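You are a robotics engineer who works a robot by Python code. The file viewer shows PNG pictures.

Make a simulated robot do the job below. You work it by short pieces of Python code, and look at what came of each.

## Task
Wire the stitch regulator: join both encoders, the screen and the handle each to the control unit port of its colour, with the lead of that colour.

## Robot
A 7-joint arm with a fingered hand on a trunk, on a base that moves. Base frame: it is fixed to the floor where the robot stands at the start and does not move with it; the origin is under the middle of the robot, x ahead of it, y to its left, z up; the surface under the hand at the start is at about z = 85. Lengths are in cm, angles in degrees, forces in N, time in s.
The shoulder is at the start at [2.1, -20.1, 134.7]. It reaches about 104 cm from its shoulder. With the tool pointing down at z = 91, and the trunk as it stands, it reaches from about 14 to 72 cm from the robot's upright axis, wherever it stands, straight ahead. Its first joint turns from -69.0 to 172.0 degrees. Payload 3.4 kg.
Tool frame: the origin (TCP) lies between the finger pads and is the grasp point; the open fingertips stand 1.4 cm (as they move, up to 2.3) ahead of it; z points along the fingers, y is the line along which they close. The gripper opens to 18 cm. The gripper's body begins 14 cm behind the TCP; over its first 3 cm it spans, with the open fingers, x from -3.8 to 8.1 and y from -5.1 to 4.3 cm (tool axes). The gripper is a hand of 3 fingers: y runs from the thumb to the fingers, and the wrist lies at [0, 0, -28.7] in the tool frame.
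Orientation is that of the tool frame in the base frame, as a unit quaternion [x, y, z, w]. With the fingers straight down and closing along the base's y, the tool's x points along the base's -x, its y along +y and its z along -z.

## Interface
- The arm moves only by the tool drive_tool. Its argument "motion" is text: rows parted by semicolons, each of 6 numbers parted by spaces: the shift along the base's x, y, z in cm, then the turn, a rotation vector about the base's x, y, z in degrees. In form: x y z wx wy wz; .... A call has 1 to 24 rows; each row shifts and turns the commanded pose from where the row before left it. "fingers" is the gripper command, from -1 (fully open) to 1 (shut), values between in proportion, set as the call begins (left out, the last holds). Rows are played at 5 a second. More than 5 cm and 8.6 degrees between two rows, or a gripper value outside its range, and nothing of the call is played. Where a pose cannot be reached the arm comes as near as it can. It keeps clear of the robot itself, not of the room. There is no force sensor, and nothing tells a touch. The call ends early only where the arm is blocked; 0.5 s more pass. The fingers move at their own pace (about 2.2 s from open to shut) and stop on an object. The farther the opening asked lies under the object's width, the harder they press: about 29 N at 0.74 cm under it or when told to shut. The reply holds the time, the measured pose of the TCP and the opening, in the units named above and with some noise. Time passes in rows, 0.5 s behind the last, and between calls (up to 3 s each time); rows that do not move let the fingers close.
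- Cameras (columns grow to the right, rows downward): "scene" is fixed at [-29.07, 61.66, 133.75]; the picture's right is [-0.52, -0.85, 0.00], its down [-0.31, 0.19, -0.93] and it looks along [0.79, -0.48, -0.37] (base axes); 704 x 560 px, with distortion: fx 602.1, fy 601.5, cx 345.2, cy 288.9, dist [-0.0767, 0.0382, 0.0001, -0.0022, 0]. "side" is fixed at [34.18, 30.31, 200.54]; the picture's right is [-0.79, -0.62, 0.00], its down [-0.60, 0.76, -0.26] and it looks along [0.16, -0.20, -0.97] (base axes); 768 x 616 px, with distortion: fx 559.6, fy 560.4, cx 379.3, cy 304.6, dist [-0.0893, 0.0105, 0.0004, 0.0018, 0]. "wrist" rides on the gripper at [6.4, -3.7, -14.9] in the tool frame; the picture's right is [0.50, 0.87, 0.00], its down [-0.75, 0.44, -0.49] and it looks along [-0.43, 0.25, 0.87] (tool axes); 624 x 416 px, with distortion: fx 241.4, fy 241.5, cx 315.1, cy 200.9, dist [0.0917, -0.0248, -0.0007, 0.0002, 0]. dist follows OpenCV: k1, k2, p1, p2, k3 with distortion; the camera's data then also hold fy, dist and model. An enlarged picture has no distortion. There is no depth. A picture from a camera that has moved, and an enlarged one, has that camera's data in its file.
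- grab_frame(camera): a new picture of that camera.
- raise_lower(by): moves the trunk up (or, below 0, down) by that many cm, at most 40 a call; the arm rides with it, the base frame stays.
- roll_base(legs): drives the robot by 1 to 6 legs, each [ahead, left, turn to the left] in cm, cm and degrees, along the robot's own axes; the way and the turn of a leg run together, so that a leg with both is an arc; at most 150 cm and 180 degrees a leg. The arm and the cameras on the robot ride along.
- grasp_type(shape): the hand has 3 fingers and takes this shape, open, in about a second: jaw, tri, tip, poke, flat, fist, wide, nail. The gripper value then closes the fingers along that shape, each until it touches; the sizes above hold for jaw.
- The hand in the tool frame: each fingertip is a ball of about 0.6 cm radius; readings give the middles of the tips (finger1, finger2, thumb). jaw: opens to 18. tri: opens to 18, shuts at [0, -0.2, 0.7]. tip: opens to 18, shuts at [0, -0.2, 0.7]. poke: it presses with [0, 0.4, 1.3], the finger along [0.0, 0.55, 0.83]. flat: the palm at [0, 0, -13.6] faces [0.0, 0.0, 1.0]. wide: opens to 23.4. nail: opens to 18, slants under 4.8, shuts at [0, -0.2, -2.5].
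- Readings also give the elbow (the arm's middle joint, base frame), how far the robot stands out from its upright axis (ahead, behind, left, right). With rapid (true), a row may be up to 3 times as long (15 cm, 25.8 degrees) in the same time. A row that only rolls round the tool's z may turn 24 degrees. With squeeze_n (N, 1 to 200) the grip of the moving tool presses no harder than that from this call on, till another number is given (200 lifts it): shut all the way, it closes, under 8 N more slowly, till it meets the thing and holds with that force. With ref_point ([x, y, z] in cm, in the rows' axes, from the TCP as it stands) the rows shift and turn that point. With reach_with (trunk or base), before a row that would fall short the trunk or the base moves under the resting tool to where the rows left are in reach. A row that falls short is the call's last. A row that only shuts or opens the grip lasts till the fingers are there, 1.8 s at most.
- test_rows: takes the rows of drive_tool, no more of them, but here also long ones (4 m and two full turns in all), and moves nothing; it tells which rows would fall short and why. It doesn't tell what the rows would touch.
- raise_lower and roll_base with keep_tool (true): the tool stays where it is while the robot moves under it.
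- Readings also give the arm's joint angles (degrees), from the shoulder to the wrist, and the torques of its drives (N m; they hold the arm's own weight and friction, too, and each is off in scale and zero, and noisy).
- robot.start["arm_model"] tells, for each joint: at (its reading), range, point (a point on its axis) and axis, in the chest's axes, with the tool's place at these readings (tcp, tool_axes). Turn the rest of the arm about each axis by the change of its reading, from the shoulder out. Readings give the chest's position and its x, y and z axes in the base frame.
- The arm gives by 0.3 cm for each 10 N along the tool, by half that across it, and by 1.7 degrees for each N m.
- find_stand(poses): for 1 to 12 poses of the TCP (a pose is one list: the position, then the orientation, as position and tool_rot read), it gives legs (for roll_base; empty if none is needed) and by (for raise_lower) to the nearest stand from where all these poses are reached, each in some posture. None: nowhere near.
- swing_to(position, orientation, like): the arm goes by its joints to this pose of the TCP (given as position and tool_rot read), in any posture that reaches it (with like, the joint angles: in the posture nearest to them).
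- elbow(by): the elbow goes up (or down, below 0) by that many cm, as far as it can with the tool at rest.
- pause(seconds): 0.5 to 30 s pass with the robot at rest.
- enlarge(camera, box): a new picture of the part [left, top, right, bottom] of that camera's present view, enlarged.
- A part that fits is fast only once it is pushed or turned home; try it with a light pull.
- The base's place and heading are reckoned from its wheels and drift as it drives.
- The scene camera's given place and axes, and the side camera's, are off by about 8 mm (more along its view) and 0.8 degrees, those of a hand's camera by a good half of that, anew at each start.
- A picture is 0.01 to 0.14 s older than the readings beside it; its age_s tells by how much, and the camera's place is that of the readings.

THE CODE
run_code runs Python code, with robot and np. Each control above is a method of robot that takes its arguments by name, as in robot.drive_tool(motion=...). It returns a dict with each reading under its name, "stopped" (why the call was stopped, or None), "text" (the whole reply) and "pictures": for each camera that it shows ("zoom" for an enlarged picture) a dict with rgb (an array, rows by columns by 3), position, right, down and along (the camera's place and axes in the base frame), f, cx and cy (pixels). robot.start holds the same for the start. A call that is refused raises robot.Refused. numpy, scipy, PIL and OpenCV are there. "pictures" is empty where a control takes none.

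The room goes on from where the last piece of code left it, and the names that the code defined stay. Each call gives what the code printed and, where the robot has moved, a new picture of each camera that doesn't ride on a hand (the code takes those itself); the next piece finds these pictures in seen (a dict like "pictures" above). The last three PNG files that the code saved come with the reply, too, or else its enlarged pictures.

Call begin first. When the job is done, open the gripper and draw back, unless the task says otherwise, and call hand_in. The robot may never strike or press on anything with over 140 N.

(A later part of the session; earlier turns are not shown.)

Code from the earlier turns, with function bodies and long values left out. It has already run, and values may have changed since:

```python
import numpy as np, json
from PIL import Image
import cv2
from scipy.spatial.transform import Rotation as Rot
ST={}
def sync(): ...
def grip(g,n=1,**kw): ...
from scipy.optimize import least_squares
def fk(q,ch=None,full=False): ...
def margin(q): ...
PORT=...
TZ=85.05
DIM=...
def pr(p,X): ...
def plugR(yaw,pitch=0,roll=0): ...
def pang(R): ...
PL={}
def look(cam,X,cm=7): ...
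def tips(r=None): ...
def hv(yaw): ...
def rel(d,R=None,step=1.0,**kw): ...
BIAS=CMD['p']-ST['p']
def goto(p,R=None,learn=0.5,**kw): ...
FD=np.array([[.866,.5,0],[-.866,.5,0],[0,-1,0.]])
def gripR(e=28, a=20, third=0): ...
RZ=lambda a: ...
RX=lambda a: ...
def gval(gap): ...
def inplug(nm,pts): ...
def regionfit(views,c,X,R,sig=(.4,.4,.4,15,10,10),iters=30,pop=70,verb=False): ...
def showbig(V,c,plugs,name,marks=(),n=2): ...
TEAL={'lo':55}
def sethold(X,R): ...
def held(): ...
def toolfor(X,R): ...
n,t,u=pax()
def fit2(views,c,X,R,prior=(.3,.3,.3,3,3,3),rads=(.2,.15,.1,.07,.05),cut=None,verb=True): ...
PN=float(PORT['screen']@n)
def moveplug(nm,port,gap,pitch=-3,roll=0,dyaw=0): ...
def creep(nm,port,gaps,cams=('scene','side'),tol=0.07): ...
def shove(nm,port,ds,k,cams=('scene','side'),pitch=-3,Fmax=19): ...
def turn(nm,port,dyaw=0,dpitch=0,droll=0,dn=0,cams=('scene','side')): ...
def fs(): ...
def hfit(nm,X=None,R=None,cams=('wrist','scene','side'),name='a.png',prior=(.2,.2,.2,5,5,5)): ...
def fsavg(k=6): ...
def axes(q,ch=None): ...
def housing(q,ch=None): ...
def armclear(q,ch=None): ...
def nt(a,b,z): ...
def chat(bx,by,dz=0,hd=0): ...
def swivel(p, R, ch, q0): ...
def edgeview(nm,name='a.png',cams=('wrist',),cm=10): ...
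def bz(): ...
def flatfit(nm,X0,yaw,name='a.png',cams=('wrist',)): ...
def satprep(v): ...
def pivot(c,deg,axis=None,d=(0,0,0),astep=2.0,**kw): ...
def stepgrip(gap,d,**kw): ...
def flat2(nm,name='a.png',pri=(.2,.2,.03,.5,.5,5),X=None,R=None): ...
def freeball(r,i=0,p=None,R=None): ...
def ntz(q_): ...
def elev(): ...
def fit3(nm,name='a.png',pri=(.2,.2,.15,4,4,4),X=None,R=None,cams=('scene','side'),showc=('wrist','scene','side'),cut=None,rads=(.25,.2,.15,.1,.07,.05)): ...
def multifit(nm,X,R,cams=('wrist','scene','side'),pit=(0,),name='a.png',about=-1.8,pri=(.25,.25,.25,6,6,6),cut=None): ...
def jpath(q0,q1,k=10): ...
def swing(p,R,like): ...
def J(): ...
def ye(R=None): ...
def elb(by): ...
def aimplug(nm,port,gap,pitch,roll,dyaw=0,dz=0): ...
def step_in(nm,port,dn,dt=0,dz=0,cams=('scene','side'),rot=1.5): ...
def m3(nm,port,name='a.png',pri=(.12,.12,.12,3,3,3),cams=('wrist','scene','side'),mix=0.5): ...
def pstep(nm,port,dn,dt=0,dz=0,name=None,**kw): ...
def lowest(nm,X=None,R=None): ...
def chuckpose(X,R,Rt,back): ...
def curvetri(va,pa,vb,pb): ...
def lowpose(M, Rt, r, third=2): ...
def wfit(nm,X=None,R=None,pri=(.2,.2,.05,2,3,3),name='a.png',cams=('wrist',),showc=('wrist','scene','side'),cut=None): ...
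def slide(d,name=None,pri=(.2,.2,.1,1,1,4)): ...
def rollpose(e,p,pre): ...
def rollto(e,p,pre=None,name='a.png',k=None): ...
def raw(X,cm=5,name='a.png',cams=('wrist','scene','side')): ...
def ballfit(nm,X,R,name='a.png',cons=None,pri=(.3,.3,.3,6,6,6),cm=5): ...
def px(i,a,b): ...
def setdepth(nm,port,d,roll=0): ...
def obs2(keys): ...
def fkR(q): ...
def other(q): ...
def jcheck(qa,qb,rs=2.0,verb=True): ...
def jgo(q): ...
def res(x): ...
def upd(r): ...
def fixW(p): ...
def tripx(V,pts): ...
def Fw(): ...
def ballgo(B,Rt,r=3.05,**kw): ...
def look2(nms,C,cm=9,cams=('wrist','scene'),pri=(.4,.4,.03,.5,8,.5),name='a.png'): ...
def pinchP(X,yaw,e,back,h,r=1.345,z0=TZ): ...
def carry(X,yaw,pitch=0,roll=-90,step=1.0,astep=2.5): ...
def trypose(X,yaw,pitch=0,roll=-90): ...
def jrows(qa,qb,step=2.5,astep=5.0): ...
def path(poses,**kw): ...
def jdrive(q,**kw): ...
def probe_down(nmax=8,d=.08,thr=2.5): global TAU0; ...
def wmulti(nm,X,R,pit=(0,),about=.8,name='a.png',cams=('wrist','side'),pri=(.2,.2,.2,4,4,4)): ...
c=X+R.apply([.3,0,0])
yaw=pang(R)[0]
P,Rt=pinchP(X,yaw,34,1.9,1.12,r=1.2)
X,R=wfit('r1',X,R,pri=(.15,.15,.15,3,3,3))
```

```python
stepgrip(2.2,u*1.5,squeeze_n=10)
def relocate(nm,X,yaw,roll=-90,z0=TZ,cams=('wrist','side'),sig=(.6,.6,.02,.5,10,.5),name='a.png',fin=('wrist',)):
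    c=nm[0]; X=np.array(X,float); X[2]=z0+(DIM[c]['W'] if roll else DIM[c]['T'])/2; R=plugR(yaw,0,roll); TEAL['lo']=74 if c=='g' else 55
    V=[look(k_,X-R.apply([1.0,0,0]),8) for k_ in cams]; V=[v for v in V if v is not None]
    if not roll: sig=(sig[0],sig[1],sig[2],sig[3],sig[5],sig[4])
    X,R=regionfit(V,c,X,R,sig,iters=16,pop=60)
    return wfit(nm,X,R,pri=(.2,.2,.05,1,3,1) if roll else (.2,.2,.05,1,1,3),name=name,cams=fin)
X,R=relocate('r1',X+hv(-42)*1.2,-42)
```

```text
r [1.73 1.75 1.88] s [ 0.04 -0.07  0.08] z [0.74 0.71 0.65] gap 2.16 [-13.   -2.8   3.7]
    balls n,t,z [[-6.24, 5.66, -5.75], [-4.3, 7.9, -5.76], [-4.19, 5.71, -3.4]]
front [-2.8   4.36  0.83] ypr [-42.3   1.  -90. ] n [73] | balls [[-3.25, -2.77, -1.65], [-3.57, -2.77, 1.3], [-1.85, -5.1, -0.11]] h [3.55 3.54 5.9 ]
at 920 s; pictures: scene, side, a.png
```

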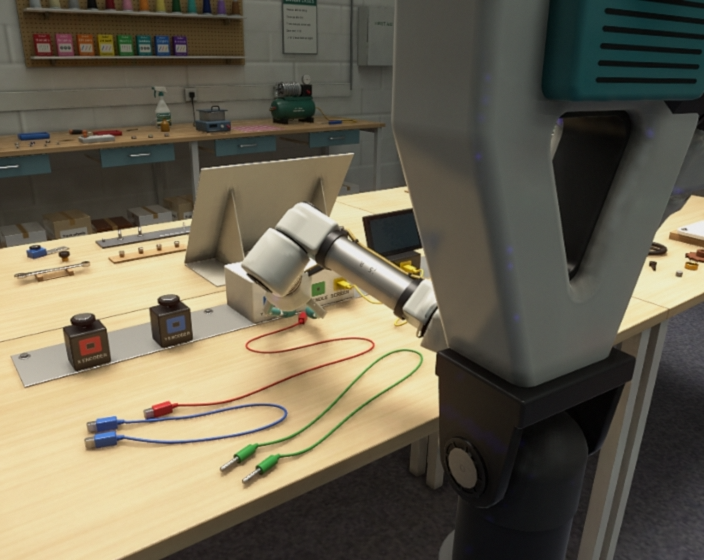

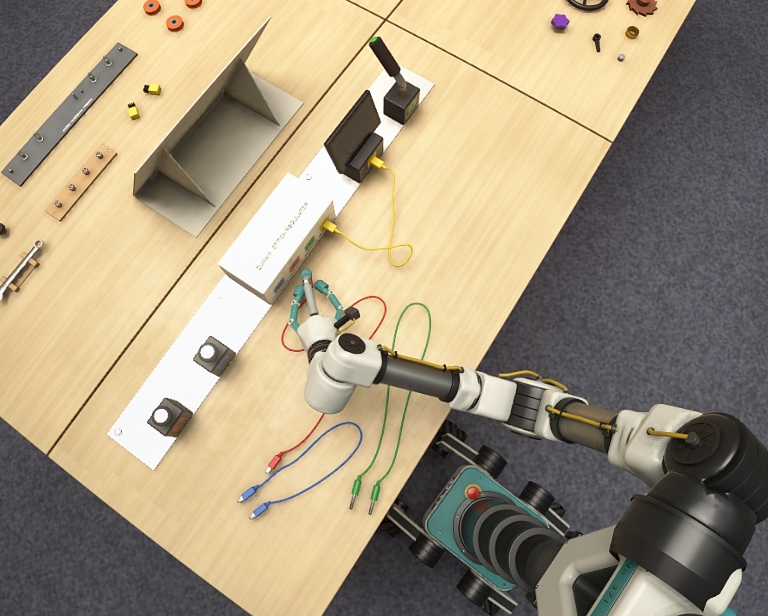

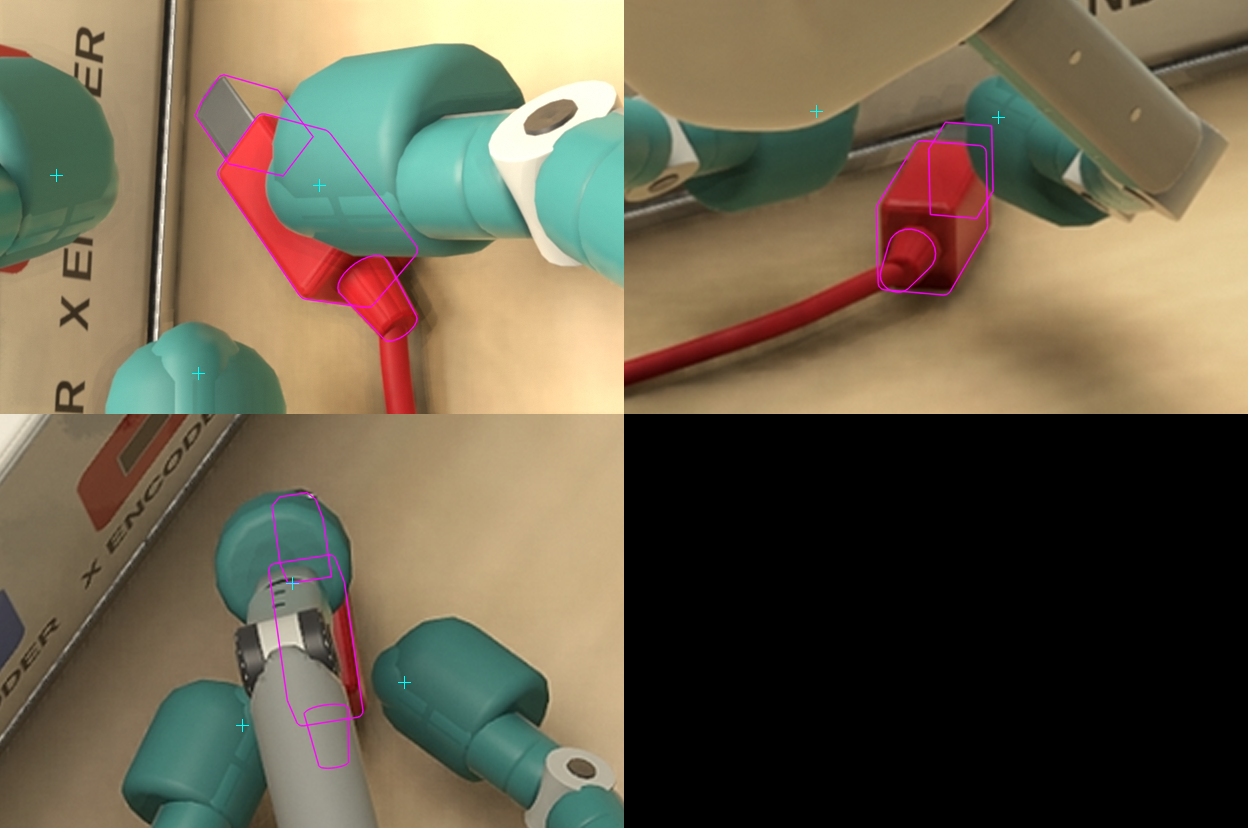

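```python
def bodydown(nm,X,R,e=35,back=1.8,h=1.12,dyaw=0,name='a.png',r=1.2):
    yaw=pang(R)[0]; pri=(.15,.15,.05,1,2,1) if nm[0]!='g' else (.15,.15,.05,1,1,2)
    P,Rt=pinchP(X,yaw+dyaw,e,0,h,r=r); P=P-hv(yaw)*back
    goto(P+u*2.2,Rt,step=.6,astep=2); goto(P+u*.8,Rt,step=.35); X,R=wfit(nm,X,R,pri=pri,name=None)
    yaw=pang(R)[0]; P,Rt2=pinchP(X,ye(Rt)[0],e,0,h,r=r); P=P-hv(yaw)*back
    goto(P,Rt,step=.2); X,R=wfit(nm,X,R,pri=pri,name=name); print(fs()); return X,R
X,R=bodydown('r1',X,R,dyaw=3)
```

```text
front [-2.62  4.4   0.82] ypr [-42.4   1.  -90.6] n [95] | balls [[-1.93, -0.73, -1.6], [-2.14, -0.76, 1.35], [-0.44, -3.04, -0.14]] h [1.53 1.52 3.85]
front [-2.77  4.3   0.82] ypr [-42.6   1.2 -90.5] n [89] | balls [[-1.65, -0.13, -1.3], [-1.87, -0.15, 1.65], [-0.16, -2.43, 0.17]] h [0.92 0.91 3.24]
r [1.73 1.75 1.88] s [ 0.04 -0.07  0.08] z [0.74 0.71 0.65] gap 2.17
at 924 s; pictures: scene, side, a.png
```

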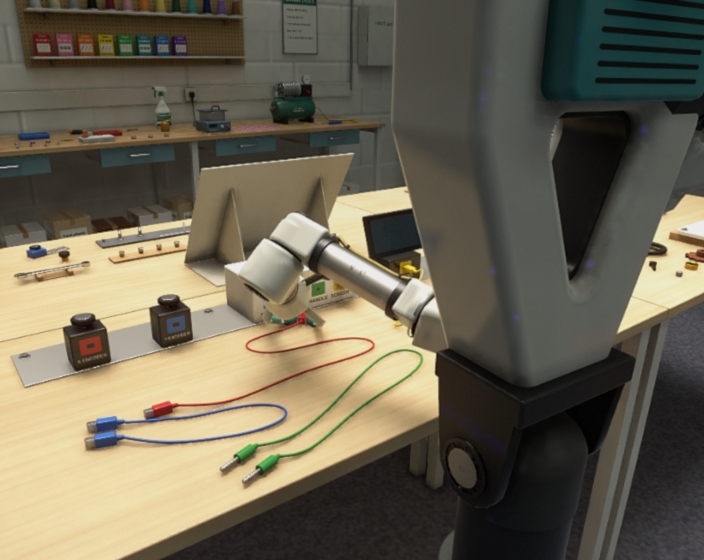

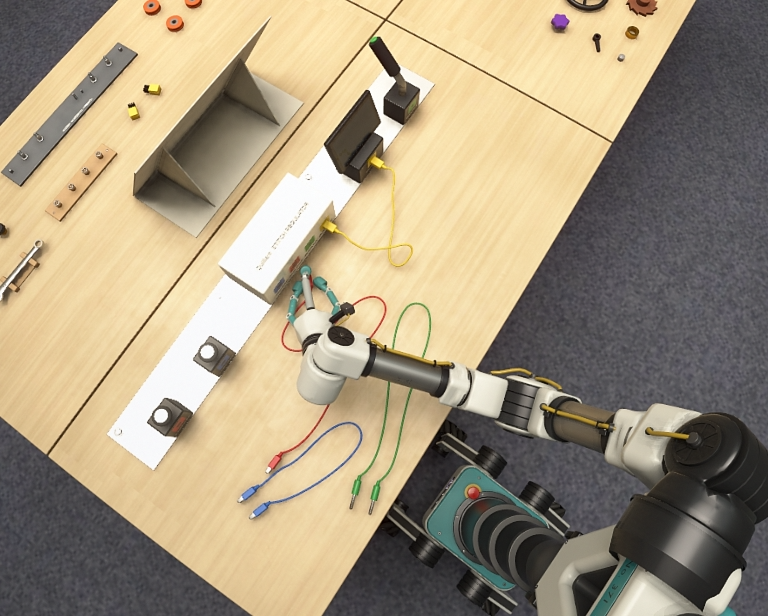

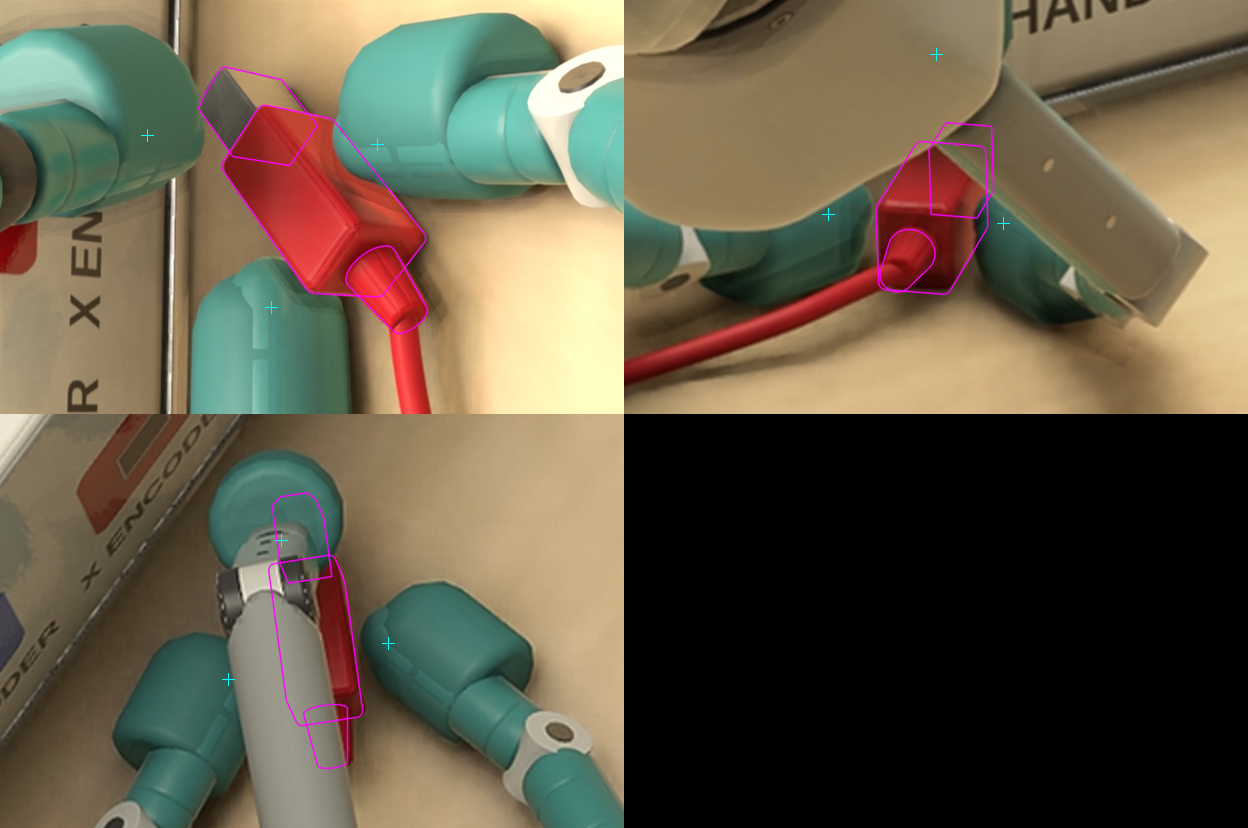

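```python
import inspect
print(FD)
a=robot.grab_frame(camera='scene')['pictures']['scene']['rgb']; b=robot.grab_frame(camera='side')['pictures']['side']['rgb']
Image.fromarray(cv2.resize(a,None,fx=1.6,fy=1.6,interpolation=cv2.INTER_CUBIC)).save('b.png')
Image.fromarray(cv2.resize(b,None,fx=1.6,fy=1.6,interpolation=cv2.INTER_CUBIC)).save('c.png')
X,R=wfit('r1',name='a.png'); print(fs())
```

```text
[[ 0.866  0.5    0.   ]
 [-0.866  0.5    0.   ]
 [ 0.    -1.     0.   ]]
front [-2.78  4.3   0.82] ypr [-42.6   1.1 -90.4] n [91] | balls [[-1.65, -0.12, -1.3], [-1.86, -0.14, 1.66], [-0.16, -2.42, 0.18]] h [0.92 0.91 3.24]
r [1.73 1.75 1.88] s [ 0.04 -0.07  0.08] z [0.74 0.71 0.65] gap 2.17
at 924 s; pictures: b.png, c.png, a.png
```

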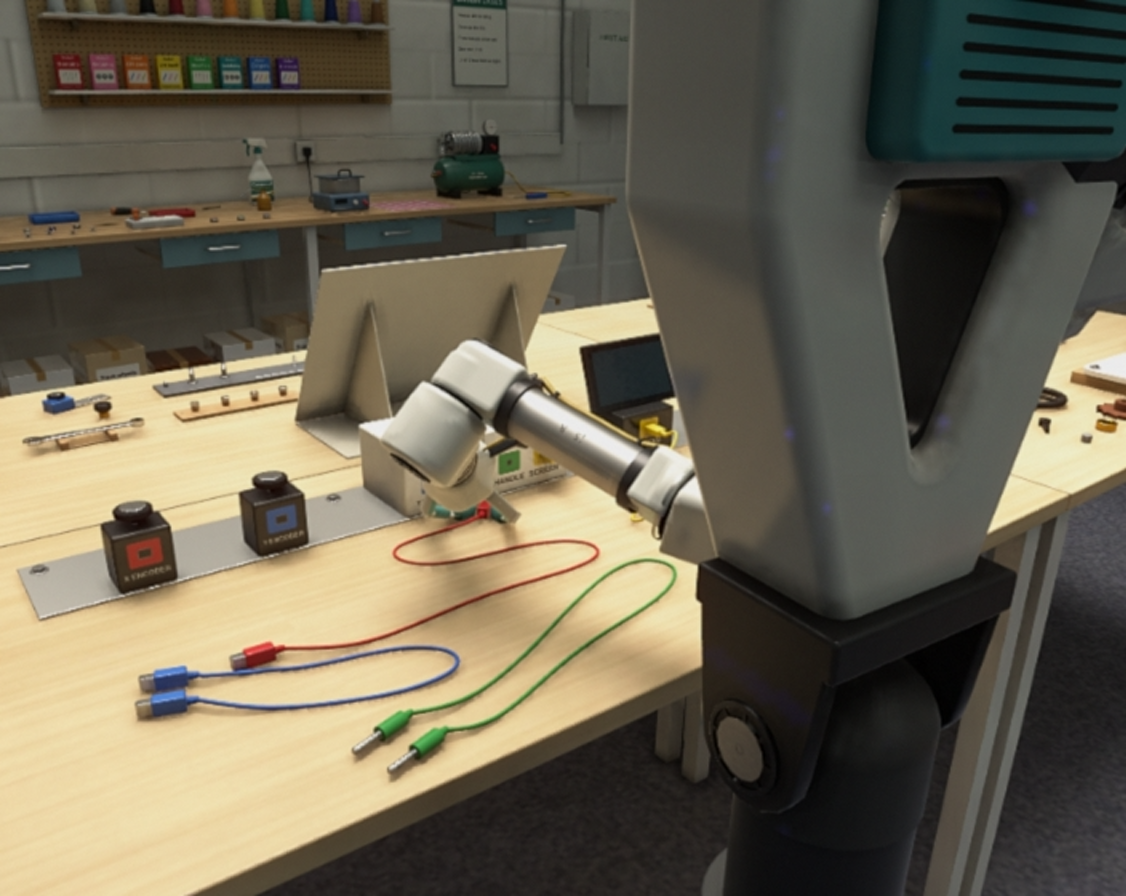

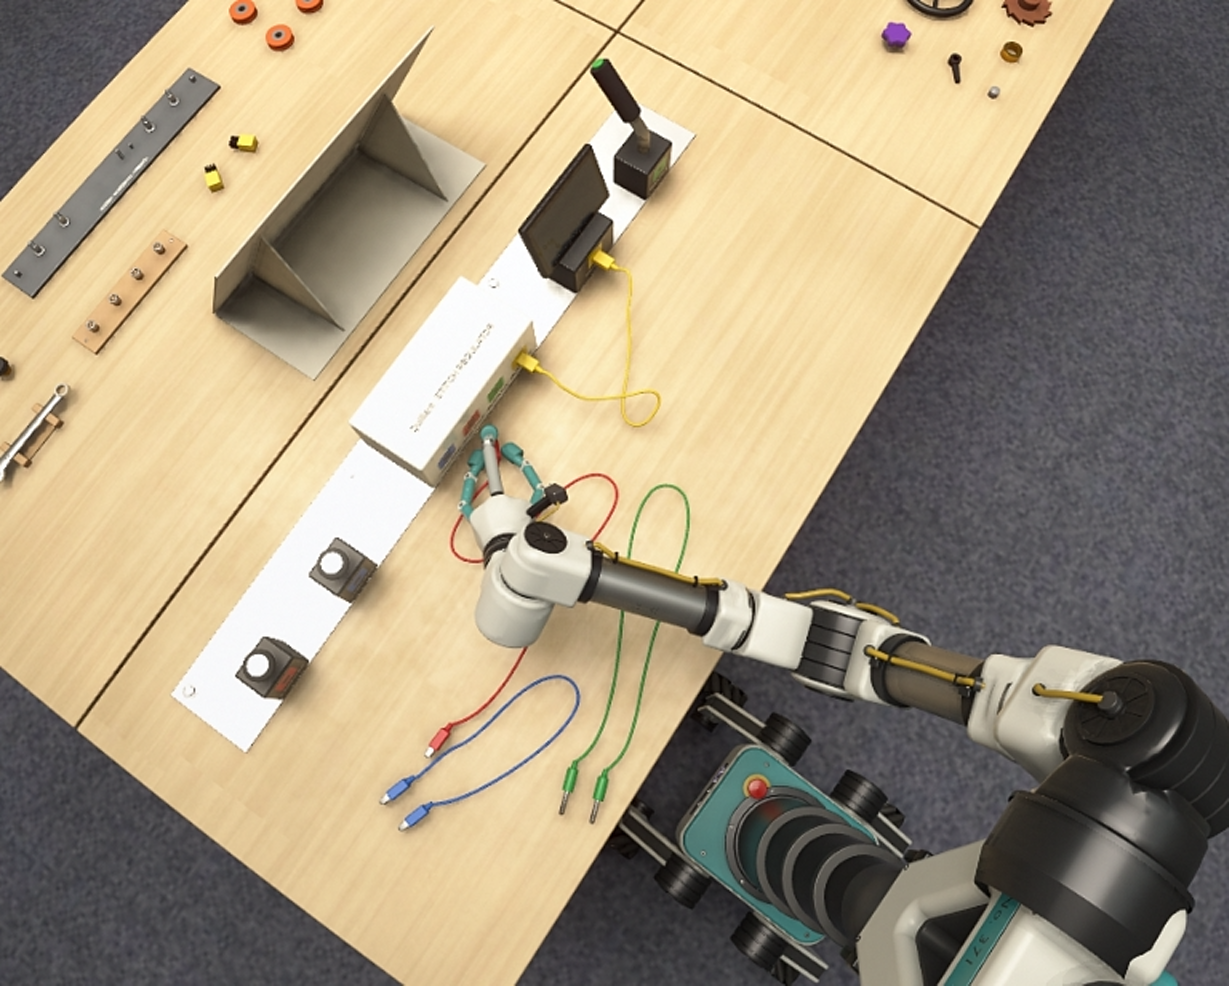

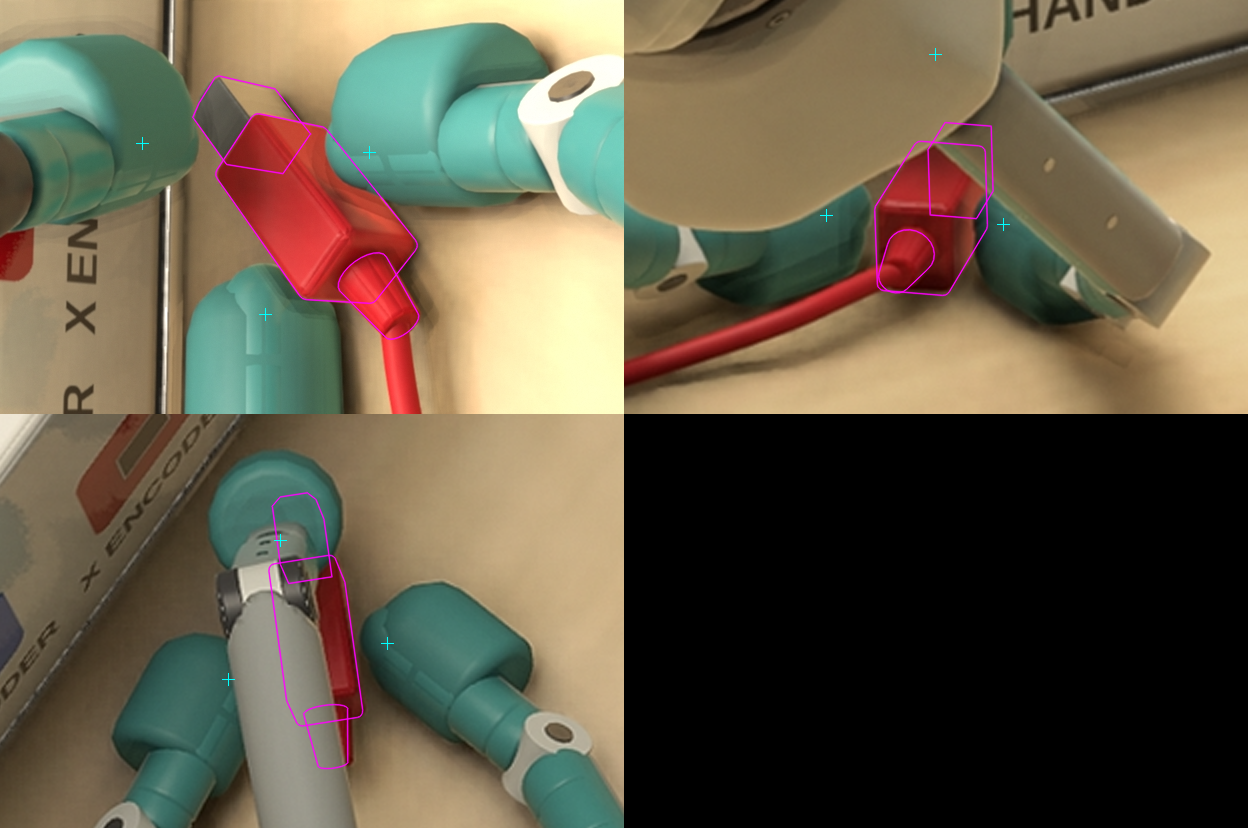

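```python
X,R=PL['r1']; lat=np.cross(u,hv(pang(R)[0]))
b=inplug('r1',tips()); off=(tips()[:2].mean(0)-X)@lat; print(off)
rel(-lat*off*0.8,step=.1)
grip(gval(1.0),6,squeeze_n=5); print(fs())
X,R=wfit('r1',name=None); sethold(X,R)
rel(u*1.0,step=.25); X,R=held(); X,R=wfit('r1',X,R,pri=(.2,.2,.2,3,3,3)); sethold(X,R); print(fs(),J().round())
```

```text
0.18024767949912968
gap 1.35 tips [[0.98, 0.46, 0.59], [-1.17, 0.48, 0.62], [-0.06, -0.68, 0.5]] pos [np.float64(67.66730188292567), np.float64(11.694973731497914), np.float64(87.01218419034484)]
r [1.08 1.25 0.68] s [-0.09  0.17 -0.06] z [0.59 0.62 0.5 ] gap 1.35
front [-2.54  4.25  0.79] ypr [-42.6  -3.1 -91.2] n [33] | balls [[-1.91, -0.33, -1.1], [-2.02, -0.34, 1.04], [-1.44, -1.36, -0.05]] h [1.25 1.21 2.23]
front [-2.74  4.16  1.87] ypr [-42.4  -4.1 -91.5] n [37] | balls [[-1.84, -0.4, -1.0], [-1.86, -0.32, 1.06], [-1.39, -1.44, 0.04]] h [2.43 2.3  3.41]
r [1.08 1.19 0.68] s [-0.09  0.1  -0.06] z [0.59 0.74 0.5 ] gap 1.25 [ 24.   1. -23.  88. 143.  81.  59.]
at 928 s; pictures: scene, side, a.png
```

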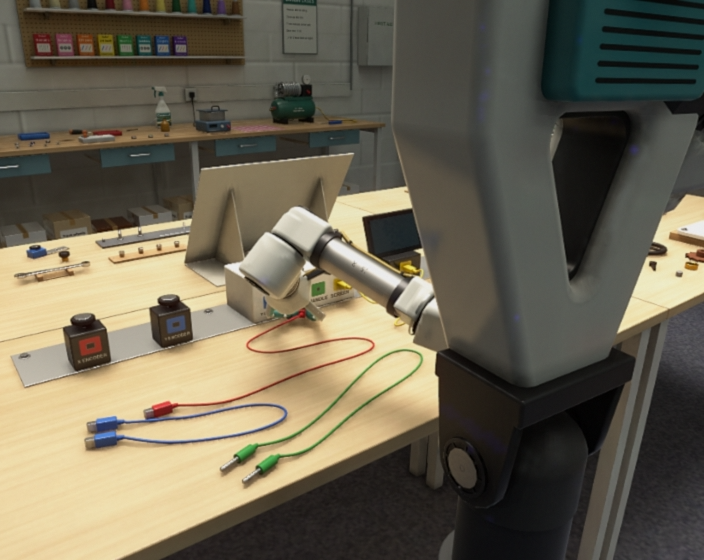

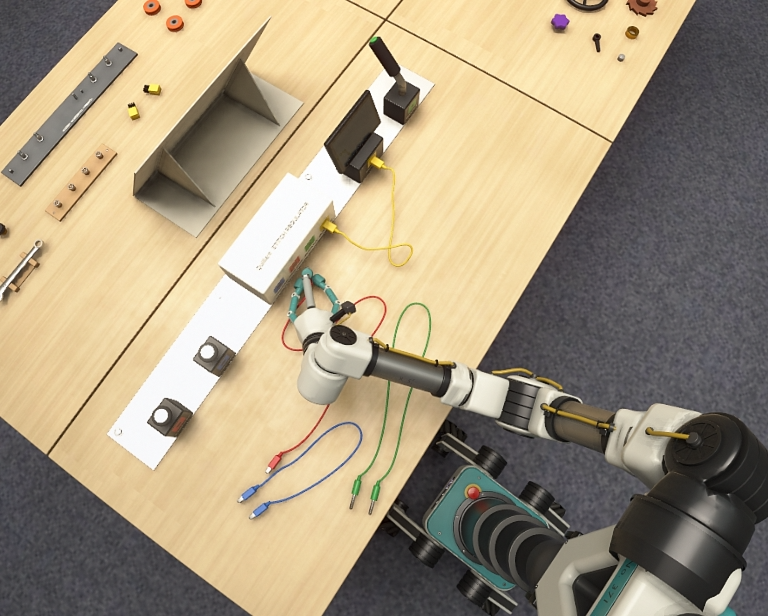

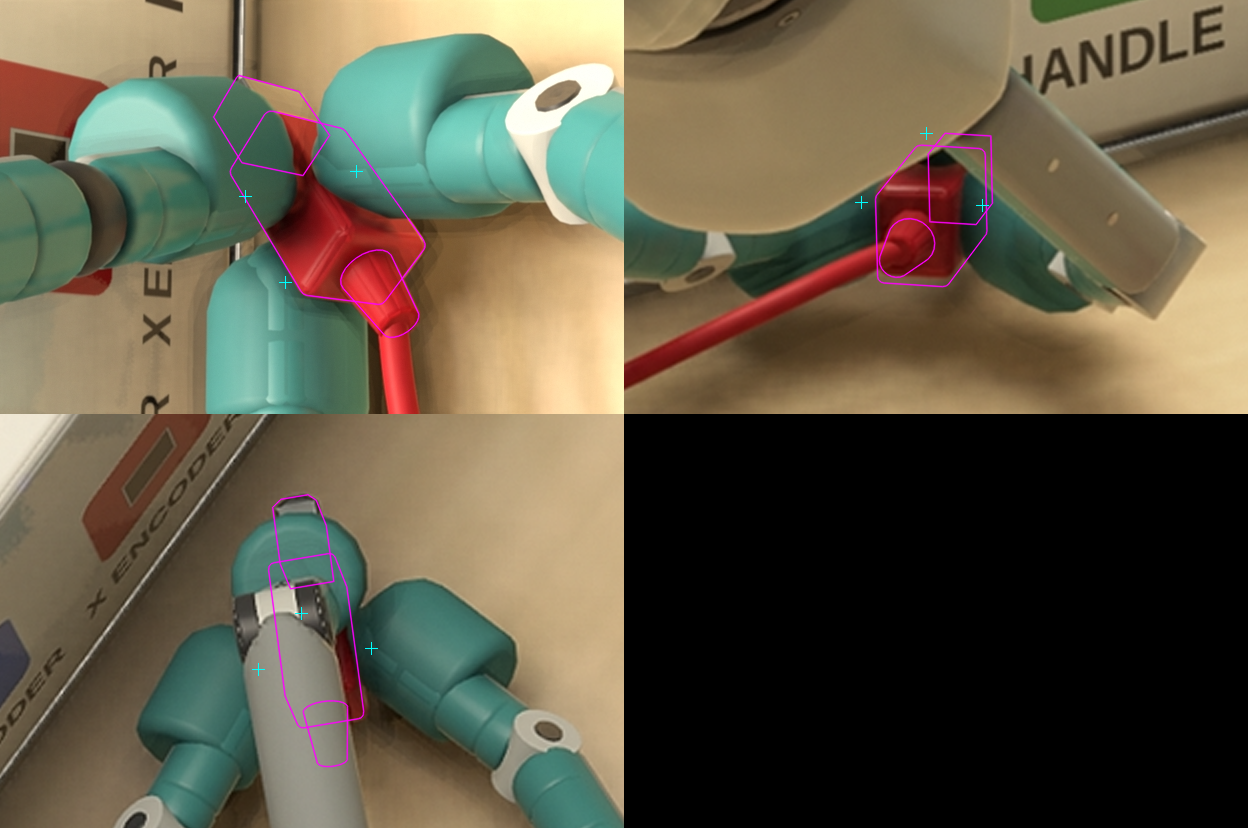

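```python
def N(a,b,h): return nt(PN+a,b,TZ+h)
X,R=held()
carry(X+u*1.5,-42.4,-4)
trypose(N(-9,13,3.5),-22,-4); carry(N(-9,13,3.5),-22,-4)
trypose(N(-11,20,3.5),-3,-4); carry(N(-11,20,3.5),-3,-4)
trypose(N(-3,20.5,2.5),3,-3); carry(N(-3,20.5,2.5),3,-3)
X,R=held(); X,R=wfit('r1',X,R,pri=(.2,.2,.2,3,3,3)); sethold(X,R)
```

```text
[ 24.   2. -23.  91. 144.  82.  58.] r [1.04 1.19 0.68] s [-0.12  0.1  -0.06] z [0.68 0.74 0.5 ] gap 1.25 c 15.7
every row is in reach
fingertips at the last pose, as now bent (base frame): [[59.9, 17.9, 89.1], [60.5, 19.9, 89.0], [60.6, 18.6, 90.1]]
[  7.   2. -21. 110. 151.  71.  40.] err 0.00 marg 13 elbow [ 7.  8. 97.] wrist [ 38.  26. 106.] cam [ 48.5  16.2 101.2]
[ 13.  10. -30. 110. 154.  78.  49.] r [1.04 1.19 0.68] s [-0.12  0.1  -0.06] z [0.68 0.74 0.5 ] gap 1.25 c 15.9
would fall short: row 7 (row 7: joint 5 at its end (1 is at the shoulder); short by 0.4 cm and 1.0 degrees; another posture of the arm reaches the last pose; with reach_with the robot looks for a plac
[ -2.  -3. -15. 114. 164.  59.  16.] err 0.54 marg 0 elbow [ 2. 11. 97.] wrist [ 34.  25. 106.] cam [ 47.4  18.6 101.2]
[ -2.  -5. -13. 114. 164.  59.  13.] r [1.04 1.19 0.82] s [-0.12  0.1   0.02] z [0.68 0.74 0.54] gap 1.24 c 16.5
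would fall short: row 1, 2, 3, 4, 5, 6, 7, 8, 9 (row 1: joint 5 at its end (1 is at the shoulder); short by 0.4 cm and 0.0 degrees; another posture of the arm reaches the last pose; with reach_with th
[  7. -10. -10.  99. 164.  51.   7.] err 3.71 marg 0 elbow [ 7. 15. 98.] wrist [ 41.  27. 104.] cam [ 55.9  18.6 100. ]
Traceback (most recent call last):
  File "code259", line 6, in <module>
    trypose(N(-3,20.5,2.5),3,-3); carry(N(-3,20.5,2.5),3,-3)
                                  ~~~~~^^^^^^^^^^^^^^^^^^^^^
  File "code237", line 3, in carry
    P_,R_=toolfor(X,plugR(yaw,pitch,roll)); goto(P_,R_,step=step,astep=astep); print(J().round(),fs(),'c %.1f'%armclear(J()))
                                            ~~~~^^^^^^^^^^^^^^^^^^^^^^^^^^^^^
  File "code25", line 15, in goto
    kw.setdefault('quiet',True); r=go(np.array(p,float)+BIAS,R,**kw); e=CMD['p']-ST['p']-BIAS
                                   ~~^^^^^^^^^^^^^^^^^^^^^^^^^^^^^^^
  File "code51", line 8, in go
    if 'every row is in reach' not in t: raise Short(t[:400])
                                         ^^^^^^^^^^^^^^^^^^^^
Short: would fall short: row 1, 2, 3, 4, 5, 6, 7, 8, 9 (row 1: joint 5 at its end (1 is at the shoulder); short by 0.4 cm and 0.0 degrees; another posture of the arm reaches the last pose; with reach_with the robot looks for a place from which the rows are in reach)
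fingertips at the last pose, as now bent (base frame): [[65.6, 24.7, 87.9], [65.4, 26.8, 87.9], [66.1, 25.8, 89.0]]
at 935 s; pictures: scene, side
```

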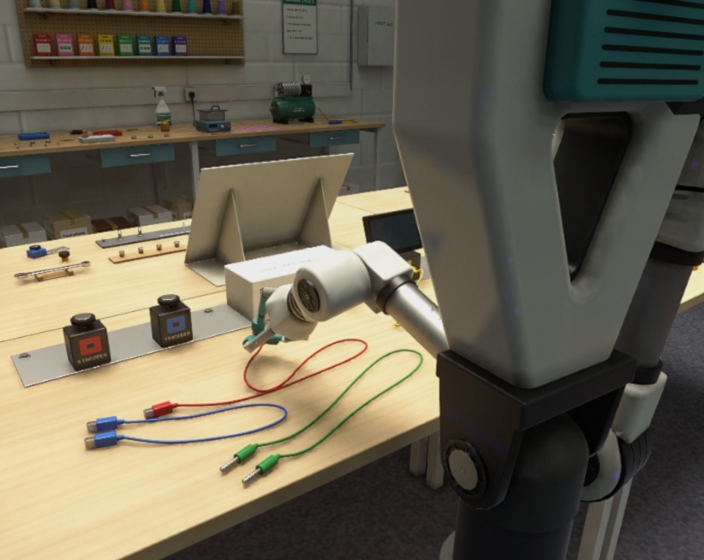

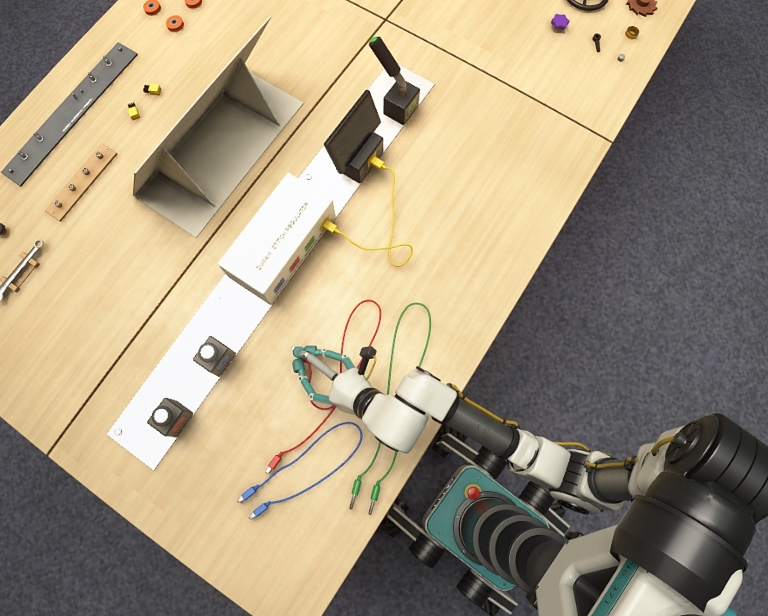

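```python
print([ (j['range']) for j in robot.start['arm_model']['joints']] if 'joints' in robot.start['arm_model'] else robot.start['arm_model'])
def sweep(p,R,q0=None,j3s=range(-100,31,10)):
    from scipy.optimize import least_squares
    q0=J() if q0 is None else np.array(q0,float); res={}
    for order in (sorted([a for a in j3s if a<=q0[2]],reverse=True),sorted([a for a in j3s if a>q0[2]])):
        q=q0.copy()
        for a in order:
            def f(x):
                qq=np.r_[x[:2],a,x[2:]]; pp,Rr=fkR(qq); return np.r_[pp-p,(Rr*R.inv()).as_rotvec(degrees=True)*.3]
            s=least_squares(f,np.delete(q,2)); q=np.r_[s.x[:2],a,s.x[2:]]; res[a]=(q.copy(),s.cost)
    for a in sorted(res):
        q,c=res[a]
        if c<.01: print(q.round(),'marg %.0f'%margin(q),'elbow',fk(q,None,full=True)[2][3].round(),'c %.1f'%armclear(q))
print(ST['r']['elbow'] if 'elbow' in ST['r'] else ST['r'].keys())
sweep(ST['p'],ST['R']); print()
sweep(*toolfor(N(2,20.5,1.1),plugR(3,0,-90)))
```

```text
{'at': [-18.27, 118.61, 12.84, 101.21, -64.79, 77.85, 106.49], 'range': [[-66.0, 170.0], [-23.0, 147.0], [-147.0, 147.0], [2.0, 144.0], [-164.0, 164.0], [-115.0, 115.0], [-172.0, 172.0]], 'point': [[1.74, -11.83, 0.13], [1.74, -19.32, 0.17], [3.47, -29.43, 5.48], [10.66, -52.66, 17.49], [22.42, -52.24, 16.52], [43.24, -39.27, 11.45], [43.28, -39.33, 5.95]], 'axis': [[0.0, -1.0, 0.0057], [-0.9502, 0.0018, 0.3117], [0.1492, -0.8753, 0.46], [0.0557, 0.4719, 0.8799], [0.9394, 0.2738, -0.2063], [-0.2823, 0.9592, -0.0126], [0.0076, -0.0109, -0.9999]], 'slides': [False, False, False, False, False, False, False], 'tcp': [43.45, -39.58, -17.27], 'tool_axes': [[-1.0, 0.0014, -0.0076], [0.0015, 0.9999, -0.0109], [0.0076, -0.0109, -0.9999]]}
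[1.34, 12.14, 96.87]
[  67.   30. -100.  110.  187.   78.   99.] marg -23 elbow [ 32.  -8. 121.] c 15.9
[ 59.  32. -90. 110. 184.  78.  91.] marg -20 elbow [ 29.  -9. 117.] c 15.9
[ 50.  33. -80. 111. 181.  78.  83.] marg -17 elbow [ 27. -10. 114.] c 15.9
[ 42.  32. -70. 112. 178.  77.  76.] marg -14 elbow [ 23.  -9. 111.] c 15.8
[ 33.  30. -60. 112. 175.  76.  67.] marg -11 elbow [ 20.  -8. 107.] c 15.8
[ 25.  27. -50. 113. 172.  74.  59.] marg -8 elbow [ 17.  -7. 104.] c 15.7
[ 17.  22. -40. 113. 170.  72.  49.] marg -6 elbow [ 13.  -4. 101.] c 15.7
[  9.  14. -30. 114. 167.  68.  38.] marg -3 elbow [ 9.  0. 99.] c 15.8
[  2.   4. -20. 114. 165.  63.  25.] marg -1 elbow [ 4.  6. 97.] c 16.1
[ -3.  -8. -10. 114. 165.  57.   9.] marg -1 elbow [ 1. 14. 97.] c 16.7
[ -7. -22.   0. 114. 167.  51.  -9.] marg -3 elbow [-1. 23. 99.] c 16.4
[ -8. -36.  10. 113. 172.  45. -29.] marg -13 elbow [ -2.  30. 104.] c 14.0
[ -7. -48.  20. 112. 178.  40. -47.] marg -25 elbow [ -0.  36. 108.] c 12.4
[ -3. -56.  30. 110. 184.  38. -62.] marg -33 elbow [  1.  40. 112.] c 11.6

[  68.   24. -100.   86.  185.   54.   95.] marg -21 elbow [ 33.  -4. 121.] c 11.6
[ 61.  26. -90.  86. 183.  54.  87.] marg -19 elbow [ 31.  -5. 118.] c 11.5
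[ 54.  26. -80.  86. 181.  54.  79.] marg -17 elbow [ 29.  -6. 115.] c 11.5
[ 47.  26. -70.  87. 179.  53.  70.] marg -15 elbow [ 27.  -6. 112.] c 11.4
[ 41.  24. -60.  87. 178.  52.  62.] marg -14 elbow [ 25.  -5. 109.] c 11.3
[ 34.  21. -50.  87. 177.  51.  53.] marg -13 elbow [ 22.  -3. 106.] c 11.2
[ 28.  17. -40.  87. 176.  49.  43.] marg -12 elbow [ 20.  -1. 103.] c 11.2
[ 22.  12. -30.  88. 175.  47.  32.] marg -11 elbow [ 17.   2. 101.] c 11.4
[ 18.   5. -20.  88. 175.  45.  20.] marg -11 elbow [ 14.   6. 100.] c 11.7
[ 14.  -3. -10.  87. 175.  43.   7.] marg -11 elbow [12. 11. 99.] c 12.3
[ 12. -12.   0.  87. 177.  40.  -8.] marg -13 elbow [11. 16. 99.] c 12.0
[ 11. -21.  10.  87. 179.  38. -23.] marg -15 elbow [ 10.  21. 100.] c 10.0
[ 12. -29.  20.  86. 182.  36. -39.] marg -18 elbow [ 10.  26. 102.] c 8.4
[ 14. -37.  30.  85. 186.  35. -53.] marg -22 elbow [ 10.  30. 105.] c 7.4
at 935 s; pictures: none, as the robot has not moved
```

```python
def fam(q): q=np.array(q,float); return np.r_[q[:4],(q[4]+360)%360-180,-q[5],(q[6]+360)%360-180]
def opts(p,R,j3s=(-90,-60,-30,-10),lab=''):
    print('--',lab); 
    for a in j3s:
        best=None
        for q0 in ([30,15,a,100,140,50,50],[30,15,a,100,100,60,50],[30,15,a,100,220,60,50]):
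            def f(x):
                qq=np.r_[x[:2],a,x[2:]]; pp,Rr=fkR(qq); return np.r_[pp-p,(Rr*R.inv()).as_rotvec(degrees=True)*.3]
            s=least_squares(f,np.delete(np.array(q0,float),2),max_nfev=40); q=np.r_[s.x[:2],a,s.x[2:]]
            if s.cost<.01 and 0<q[3]<150: best=q; break
        if best is None: print('  none',a); continue
        q=best; q[4:]=(q[4:]+180)%360-180
        if q[5]<0: q=fam(q)
        q2=fam(q); el=fk(q,None,full=True)[2][3].round()
        print('  F',q.round().astype(int),'m%.0f c%.1f'%(margin(q),armclear(q)),'| N',q2[4:].round().astype(int),'m%.0f c%.1f'%(margin(q2),armclear(q2)),el)
for tt_,yw,e in ((18,-20,32),(18,-20,24),(18,-30,30),(20.5,5,24)):
    opts(N(-1,tt_,1.1),RZ(yw)*gripR(e,0,2),j3s=(-70,-40,-15),lab='plate t%s yaw%s e%s'%(tt_,yw,e))
for k_ in ('cu_red','cu_blue','encY','encX'):
    opts(PORT[k_]-n*4.3,RZ(5)*gripR(8,0,2),lab=k_)
opts(N(-2,8,10.1),RZ(5)*RX(-90)*gripR(8,0,2),lab='CU top prerolled')
```

```text
-- plate t18 yaw-20 e32
  F [ 48  14 -70  78 171  78  85] m-7 c10.8 | N [ -9 -78 -95] m37 c17.0 [ 29.   2. 111.]
  F [ 29   5 -40  82 152  71  63] m12 c10.6 | N [ -28  -71 -117] m28 c16.3 [ 21.   7. 103.]
  F [ 17 -11 -15  84 137  57  43] m12 c10.5 | N [ -43  -57 -137] m12 c15.2 [ 14.  17. 100.]
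-- plate t18 yaw-20 e24
  F [ 44  12 -70  78 159  78  89] m5 c7.6 | N [-21 -78 -91] m35 c14.1 [ 27.   3. 108.]
  F [ 25   3 -40  81 139  66  68] m25 c7.3 | N [ -41  -66 -112] m26 c13.5 [ 18.   8. 101.]
  F [ 14 -13 -15  83 125  49  51] m10 c7.0 | N [ -55  -49 -129] m10 c12.4 [ 12.  18. 100.]
-- plate t18 yaw-30 e30
  F [ 49   7 -70  69 167  85  91] m-3 c10.0 | N [-13 -85 -89] m30 c16.3 [ 30.   7. 111.]
  F [ 31  -1 -40  74 142  77  72] m22 c9.8 | N [ -38  -77 -108] m22 c15.9 [ 22.  11. 104.]
  F [ 20 -17 -15  77 123  62  57] m6 c9.7 | N [ -57  -62 -123] m6 c15.2 [ 15.  20. 102.]
-- plate t20.5 yaw5 e24
  F [ 42  25 -70  88 164  53  78] m0 c7.5 | N [ -16  -53 -102] m48 c13.9 [ 25.  -5. 109.]
  F [ 23  16 -40  88 161  44  51] m3 c7.0 | N [ -19  -44 -129] m39 c12.4 [ 17.  -0. 102.]
  F [ 11   0 -15  87 166  33  19] m-2 c7.4 | N [ -14  -33 -161] m11 c10.2 [10.  9. 98.]
-- cu_red
  F [ 48  44 -90  98 138  56 113] m26 c3.3 | N [-42 -56 -67] m46 c9.8 [ 22. -16. 115.]
  F [ 28  42 -60  98 135  43  97] m29 c4.0 | N [-45 -43 -83] m46 c10.8 [ 15. -15. 109.]
  F [ 10  31 -30  97 141  26  73] m23 c3.6 | N [ -39  -26 -107] m47 c10.2 [  9. -10. 102.]
  F [  3  18 -10  92 170  11  29] m-6 c2.8 | N [ -10  -11 -151] m21 c6.8 [ 5. -3. 99.]
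-- cu_blue
  F [ 48  38 -90  98 140  60 109] m24 c3.5 | N [-40 -60 -71] m46 c10.1 [ 24. -13. 114.]
  F [ 27  36 -60  98 136  46  92] m28 c4.2 | N [-44 -46 -88] m46 c11.0 [ 16. -12. 107.]
  F [  9  24 -30  98 139  28  67] m25 c3.3 | N [ -41  -28 -113] m46 c9.8 [  8.  -6. 100.]
  F [  2  11 -10  93 165  13  26] m-1 c2.9 | N [ -15  -13 -154] m18 c6.6 [ 5.  2. 98.]
-- encY
  F [ 47  15 -90  88 143  71 100] m21 c3.9 | N [-37 -71 -80] m38 c10.7 [ 28.   1. 110.]
  F [ 26  12 -60  90 130  54  81] m34 c4.0 | N [-50 -54 -99] m35 c10.8 [ 18.   3. 102.]
  F [  7  -3 -30  90 123  30  59] m20 c3.0 | N [ -57  -30 -121] m20 c9.2 [ 7. 12. 98.]
  F [  0 -17 -10  89 136  11  28] m6 c2.8 | N [ -44  -11 -152] m6 c6.8 [ 3. 20. 99.]
-- encX
  F [ 46  -6 -90  67 142  72  99] m17 c4.0 | N [-38 -72 -81] m17 c10.8 [ 27.  16. 109.]
  F [ 26  -9 -60  71 119  55  82] m14 c4.1 | N [-61 -55 -98] m14 c10.9 [ 18.  17. 102.]
  F [  9 -24 -30  73  94  31  72] m-1 c3.5 | N [ -86  -31 -108] m-1 c10.2 [  8.  25. 102.]
  F [  3 -40 -10  71  60  15  83] m-17 c4.1 | N [-120  -15  -97] m-17 c10.9 [  4.  33. 106.]
-- CU top prerolled
  F [ 51  36 -90  97 138  71  20] m26 c5.1 | N [ -42  -71 -160] m12 c11.8 [ 25. -12. 114.]
  F [ 29  33 -60  98 129  56   5] m35 c6.0 | N [ -51  -56 -175] m-3 c12.8 [ 18. -10. 107.]
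  F [ 11  20 -30  98 124  35 -13] m40 c5.5 | N [-56 -35 167] m5 c12.3 [ 10.  -3. 100.]
  F [  4   5 -10  97 132  17 -37] m28 c4.4 | N [-48 -17 143] m28 c10.4 [ 6.  5. 97.]
at 935 s; pictures: none, as the robot has not moved
```

```python
sync(); BIAS[:]=0
carry(N(-9,19.5,3.3),-17,-4); elb(5)
trypose(N(-1.5,19,2.2),-17,-3); carry(N(-1.5,19,2.2),-17,-3)
X,R=held(); X,R=wfit('r1',X,R,pri=(.2,.2,.2,3,3,3)); sethold(X,R)
w=look('wrist',N(-1,19,.3),14); im=w['rgb'].copy()
for a in (-1,-.5,0):
    for b in np.arange(14,26,1.):
        uv=pr(w,N(a,b,.3)); cv2.circle(im,(int(uv[0]),int(uv[1])),1,(255,0,255) if a==0 else (0,0,255),-1)
Image.fromarray(cv2.resize(im,None,fx=2,fy=2,interpolation=cv2.INTER_CUBIC)).save('b.png')
```

```text
[  2. -12. -16. 108. 145.  63.  28.] r [1.04 1.21 0.82] s [-0.12  0.08  0.02] z [0.68 0.58 0.54] gap 1.32 c 15.6
elbow [18.47, -0.82, 102.99] [ 28.  17. -52. 105. 162.  85.  66.] c 15.3 None tcp moved [ 0.04 -0.15 -0.2 ]
every row is in reach
fingertips at the last pose, as now bent (base frame): [[67.0, 24.1, 87.6], [67.4, 26.2, 87.6], [67.8, 25.0, 88.7]]
[ 17.  -2. -25.  93. 151.  65.  43.] err 0.00 marg 13 elbow [14. 11. 99.] wrist [ 44.  31. 105.] cam [55.5 21.7 99.7]
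[ 25.   7. -37.  92. 156.  72.  55.] r [1.09 1.24 0.82] s [-0.15  0.25  0.02] z [0.66 0.59 0.54] gap 1.27 c 13.7
front [-1.45 18.82  2.17] ypr [-15.3  -5.9 -88. ] n [35] | balls [[-1.9, -0.25, -0.95], [-2.0, -0.27, 1.27], [-1.44, -1.39, 0.08]] h [2.58 2.69 3.7 ]
at 941 s; pictures: scene, side, a.png, b.png
```

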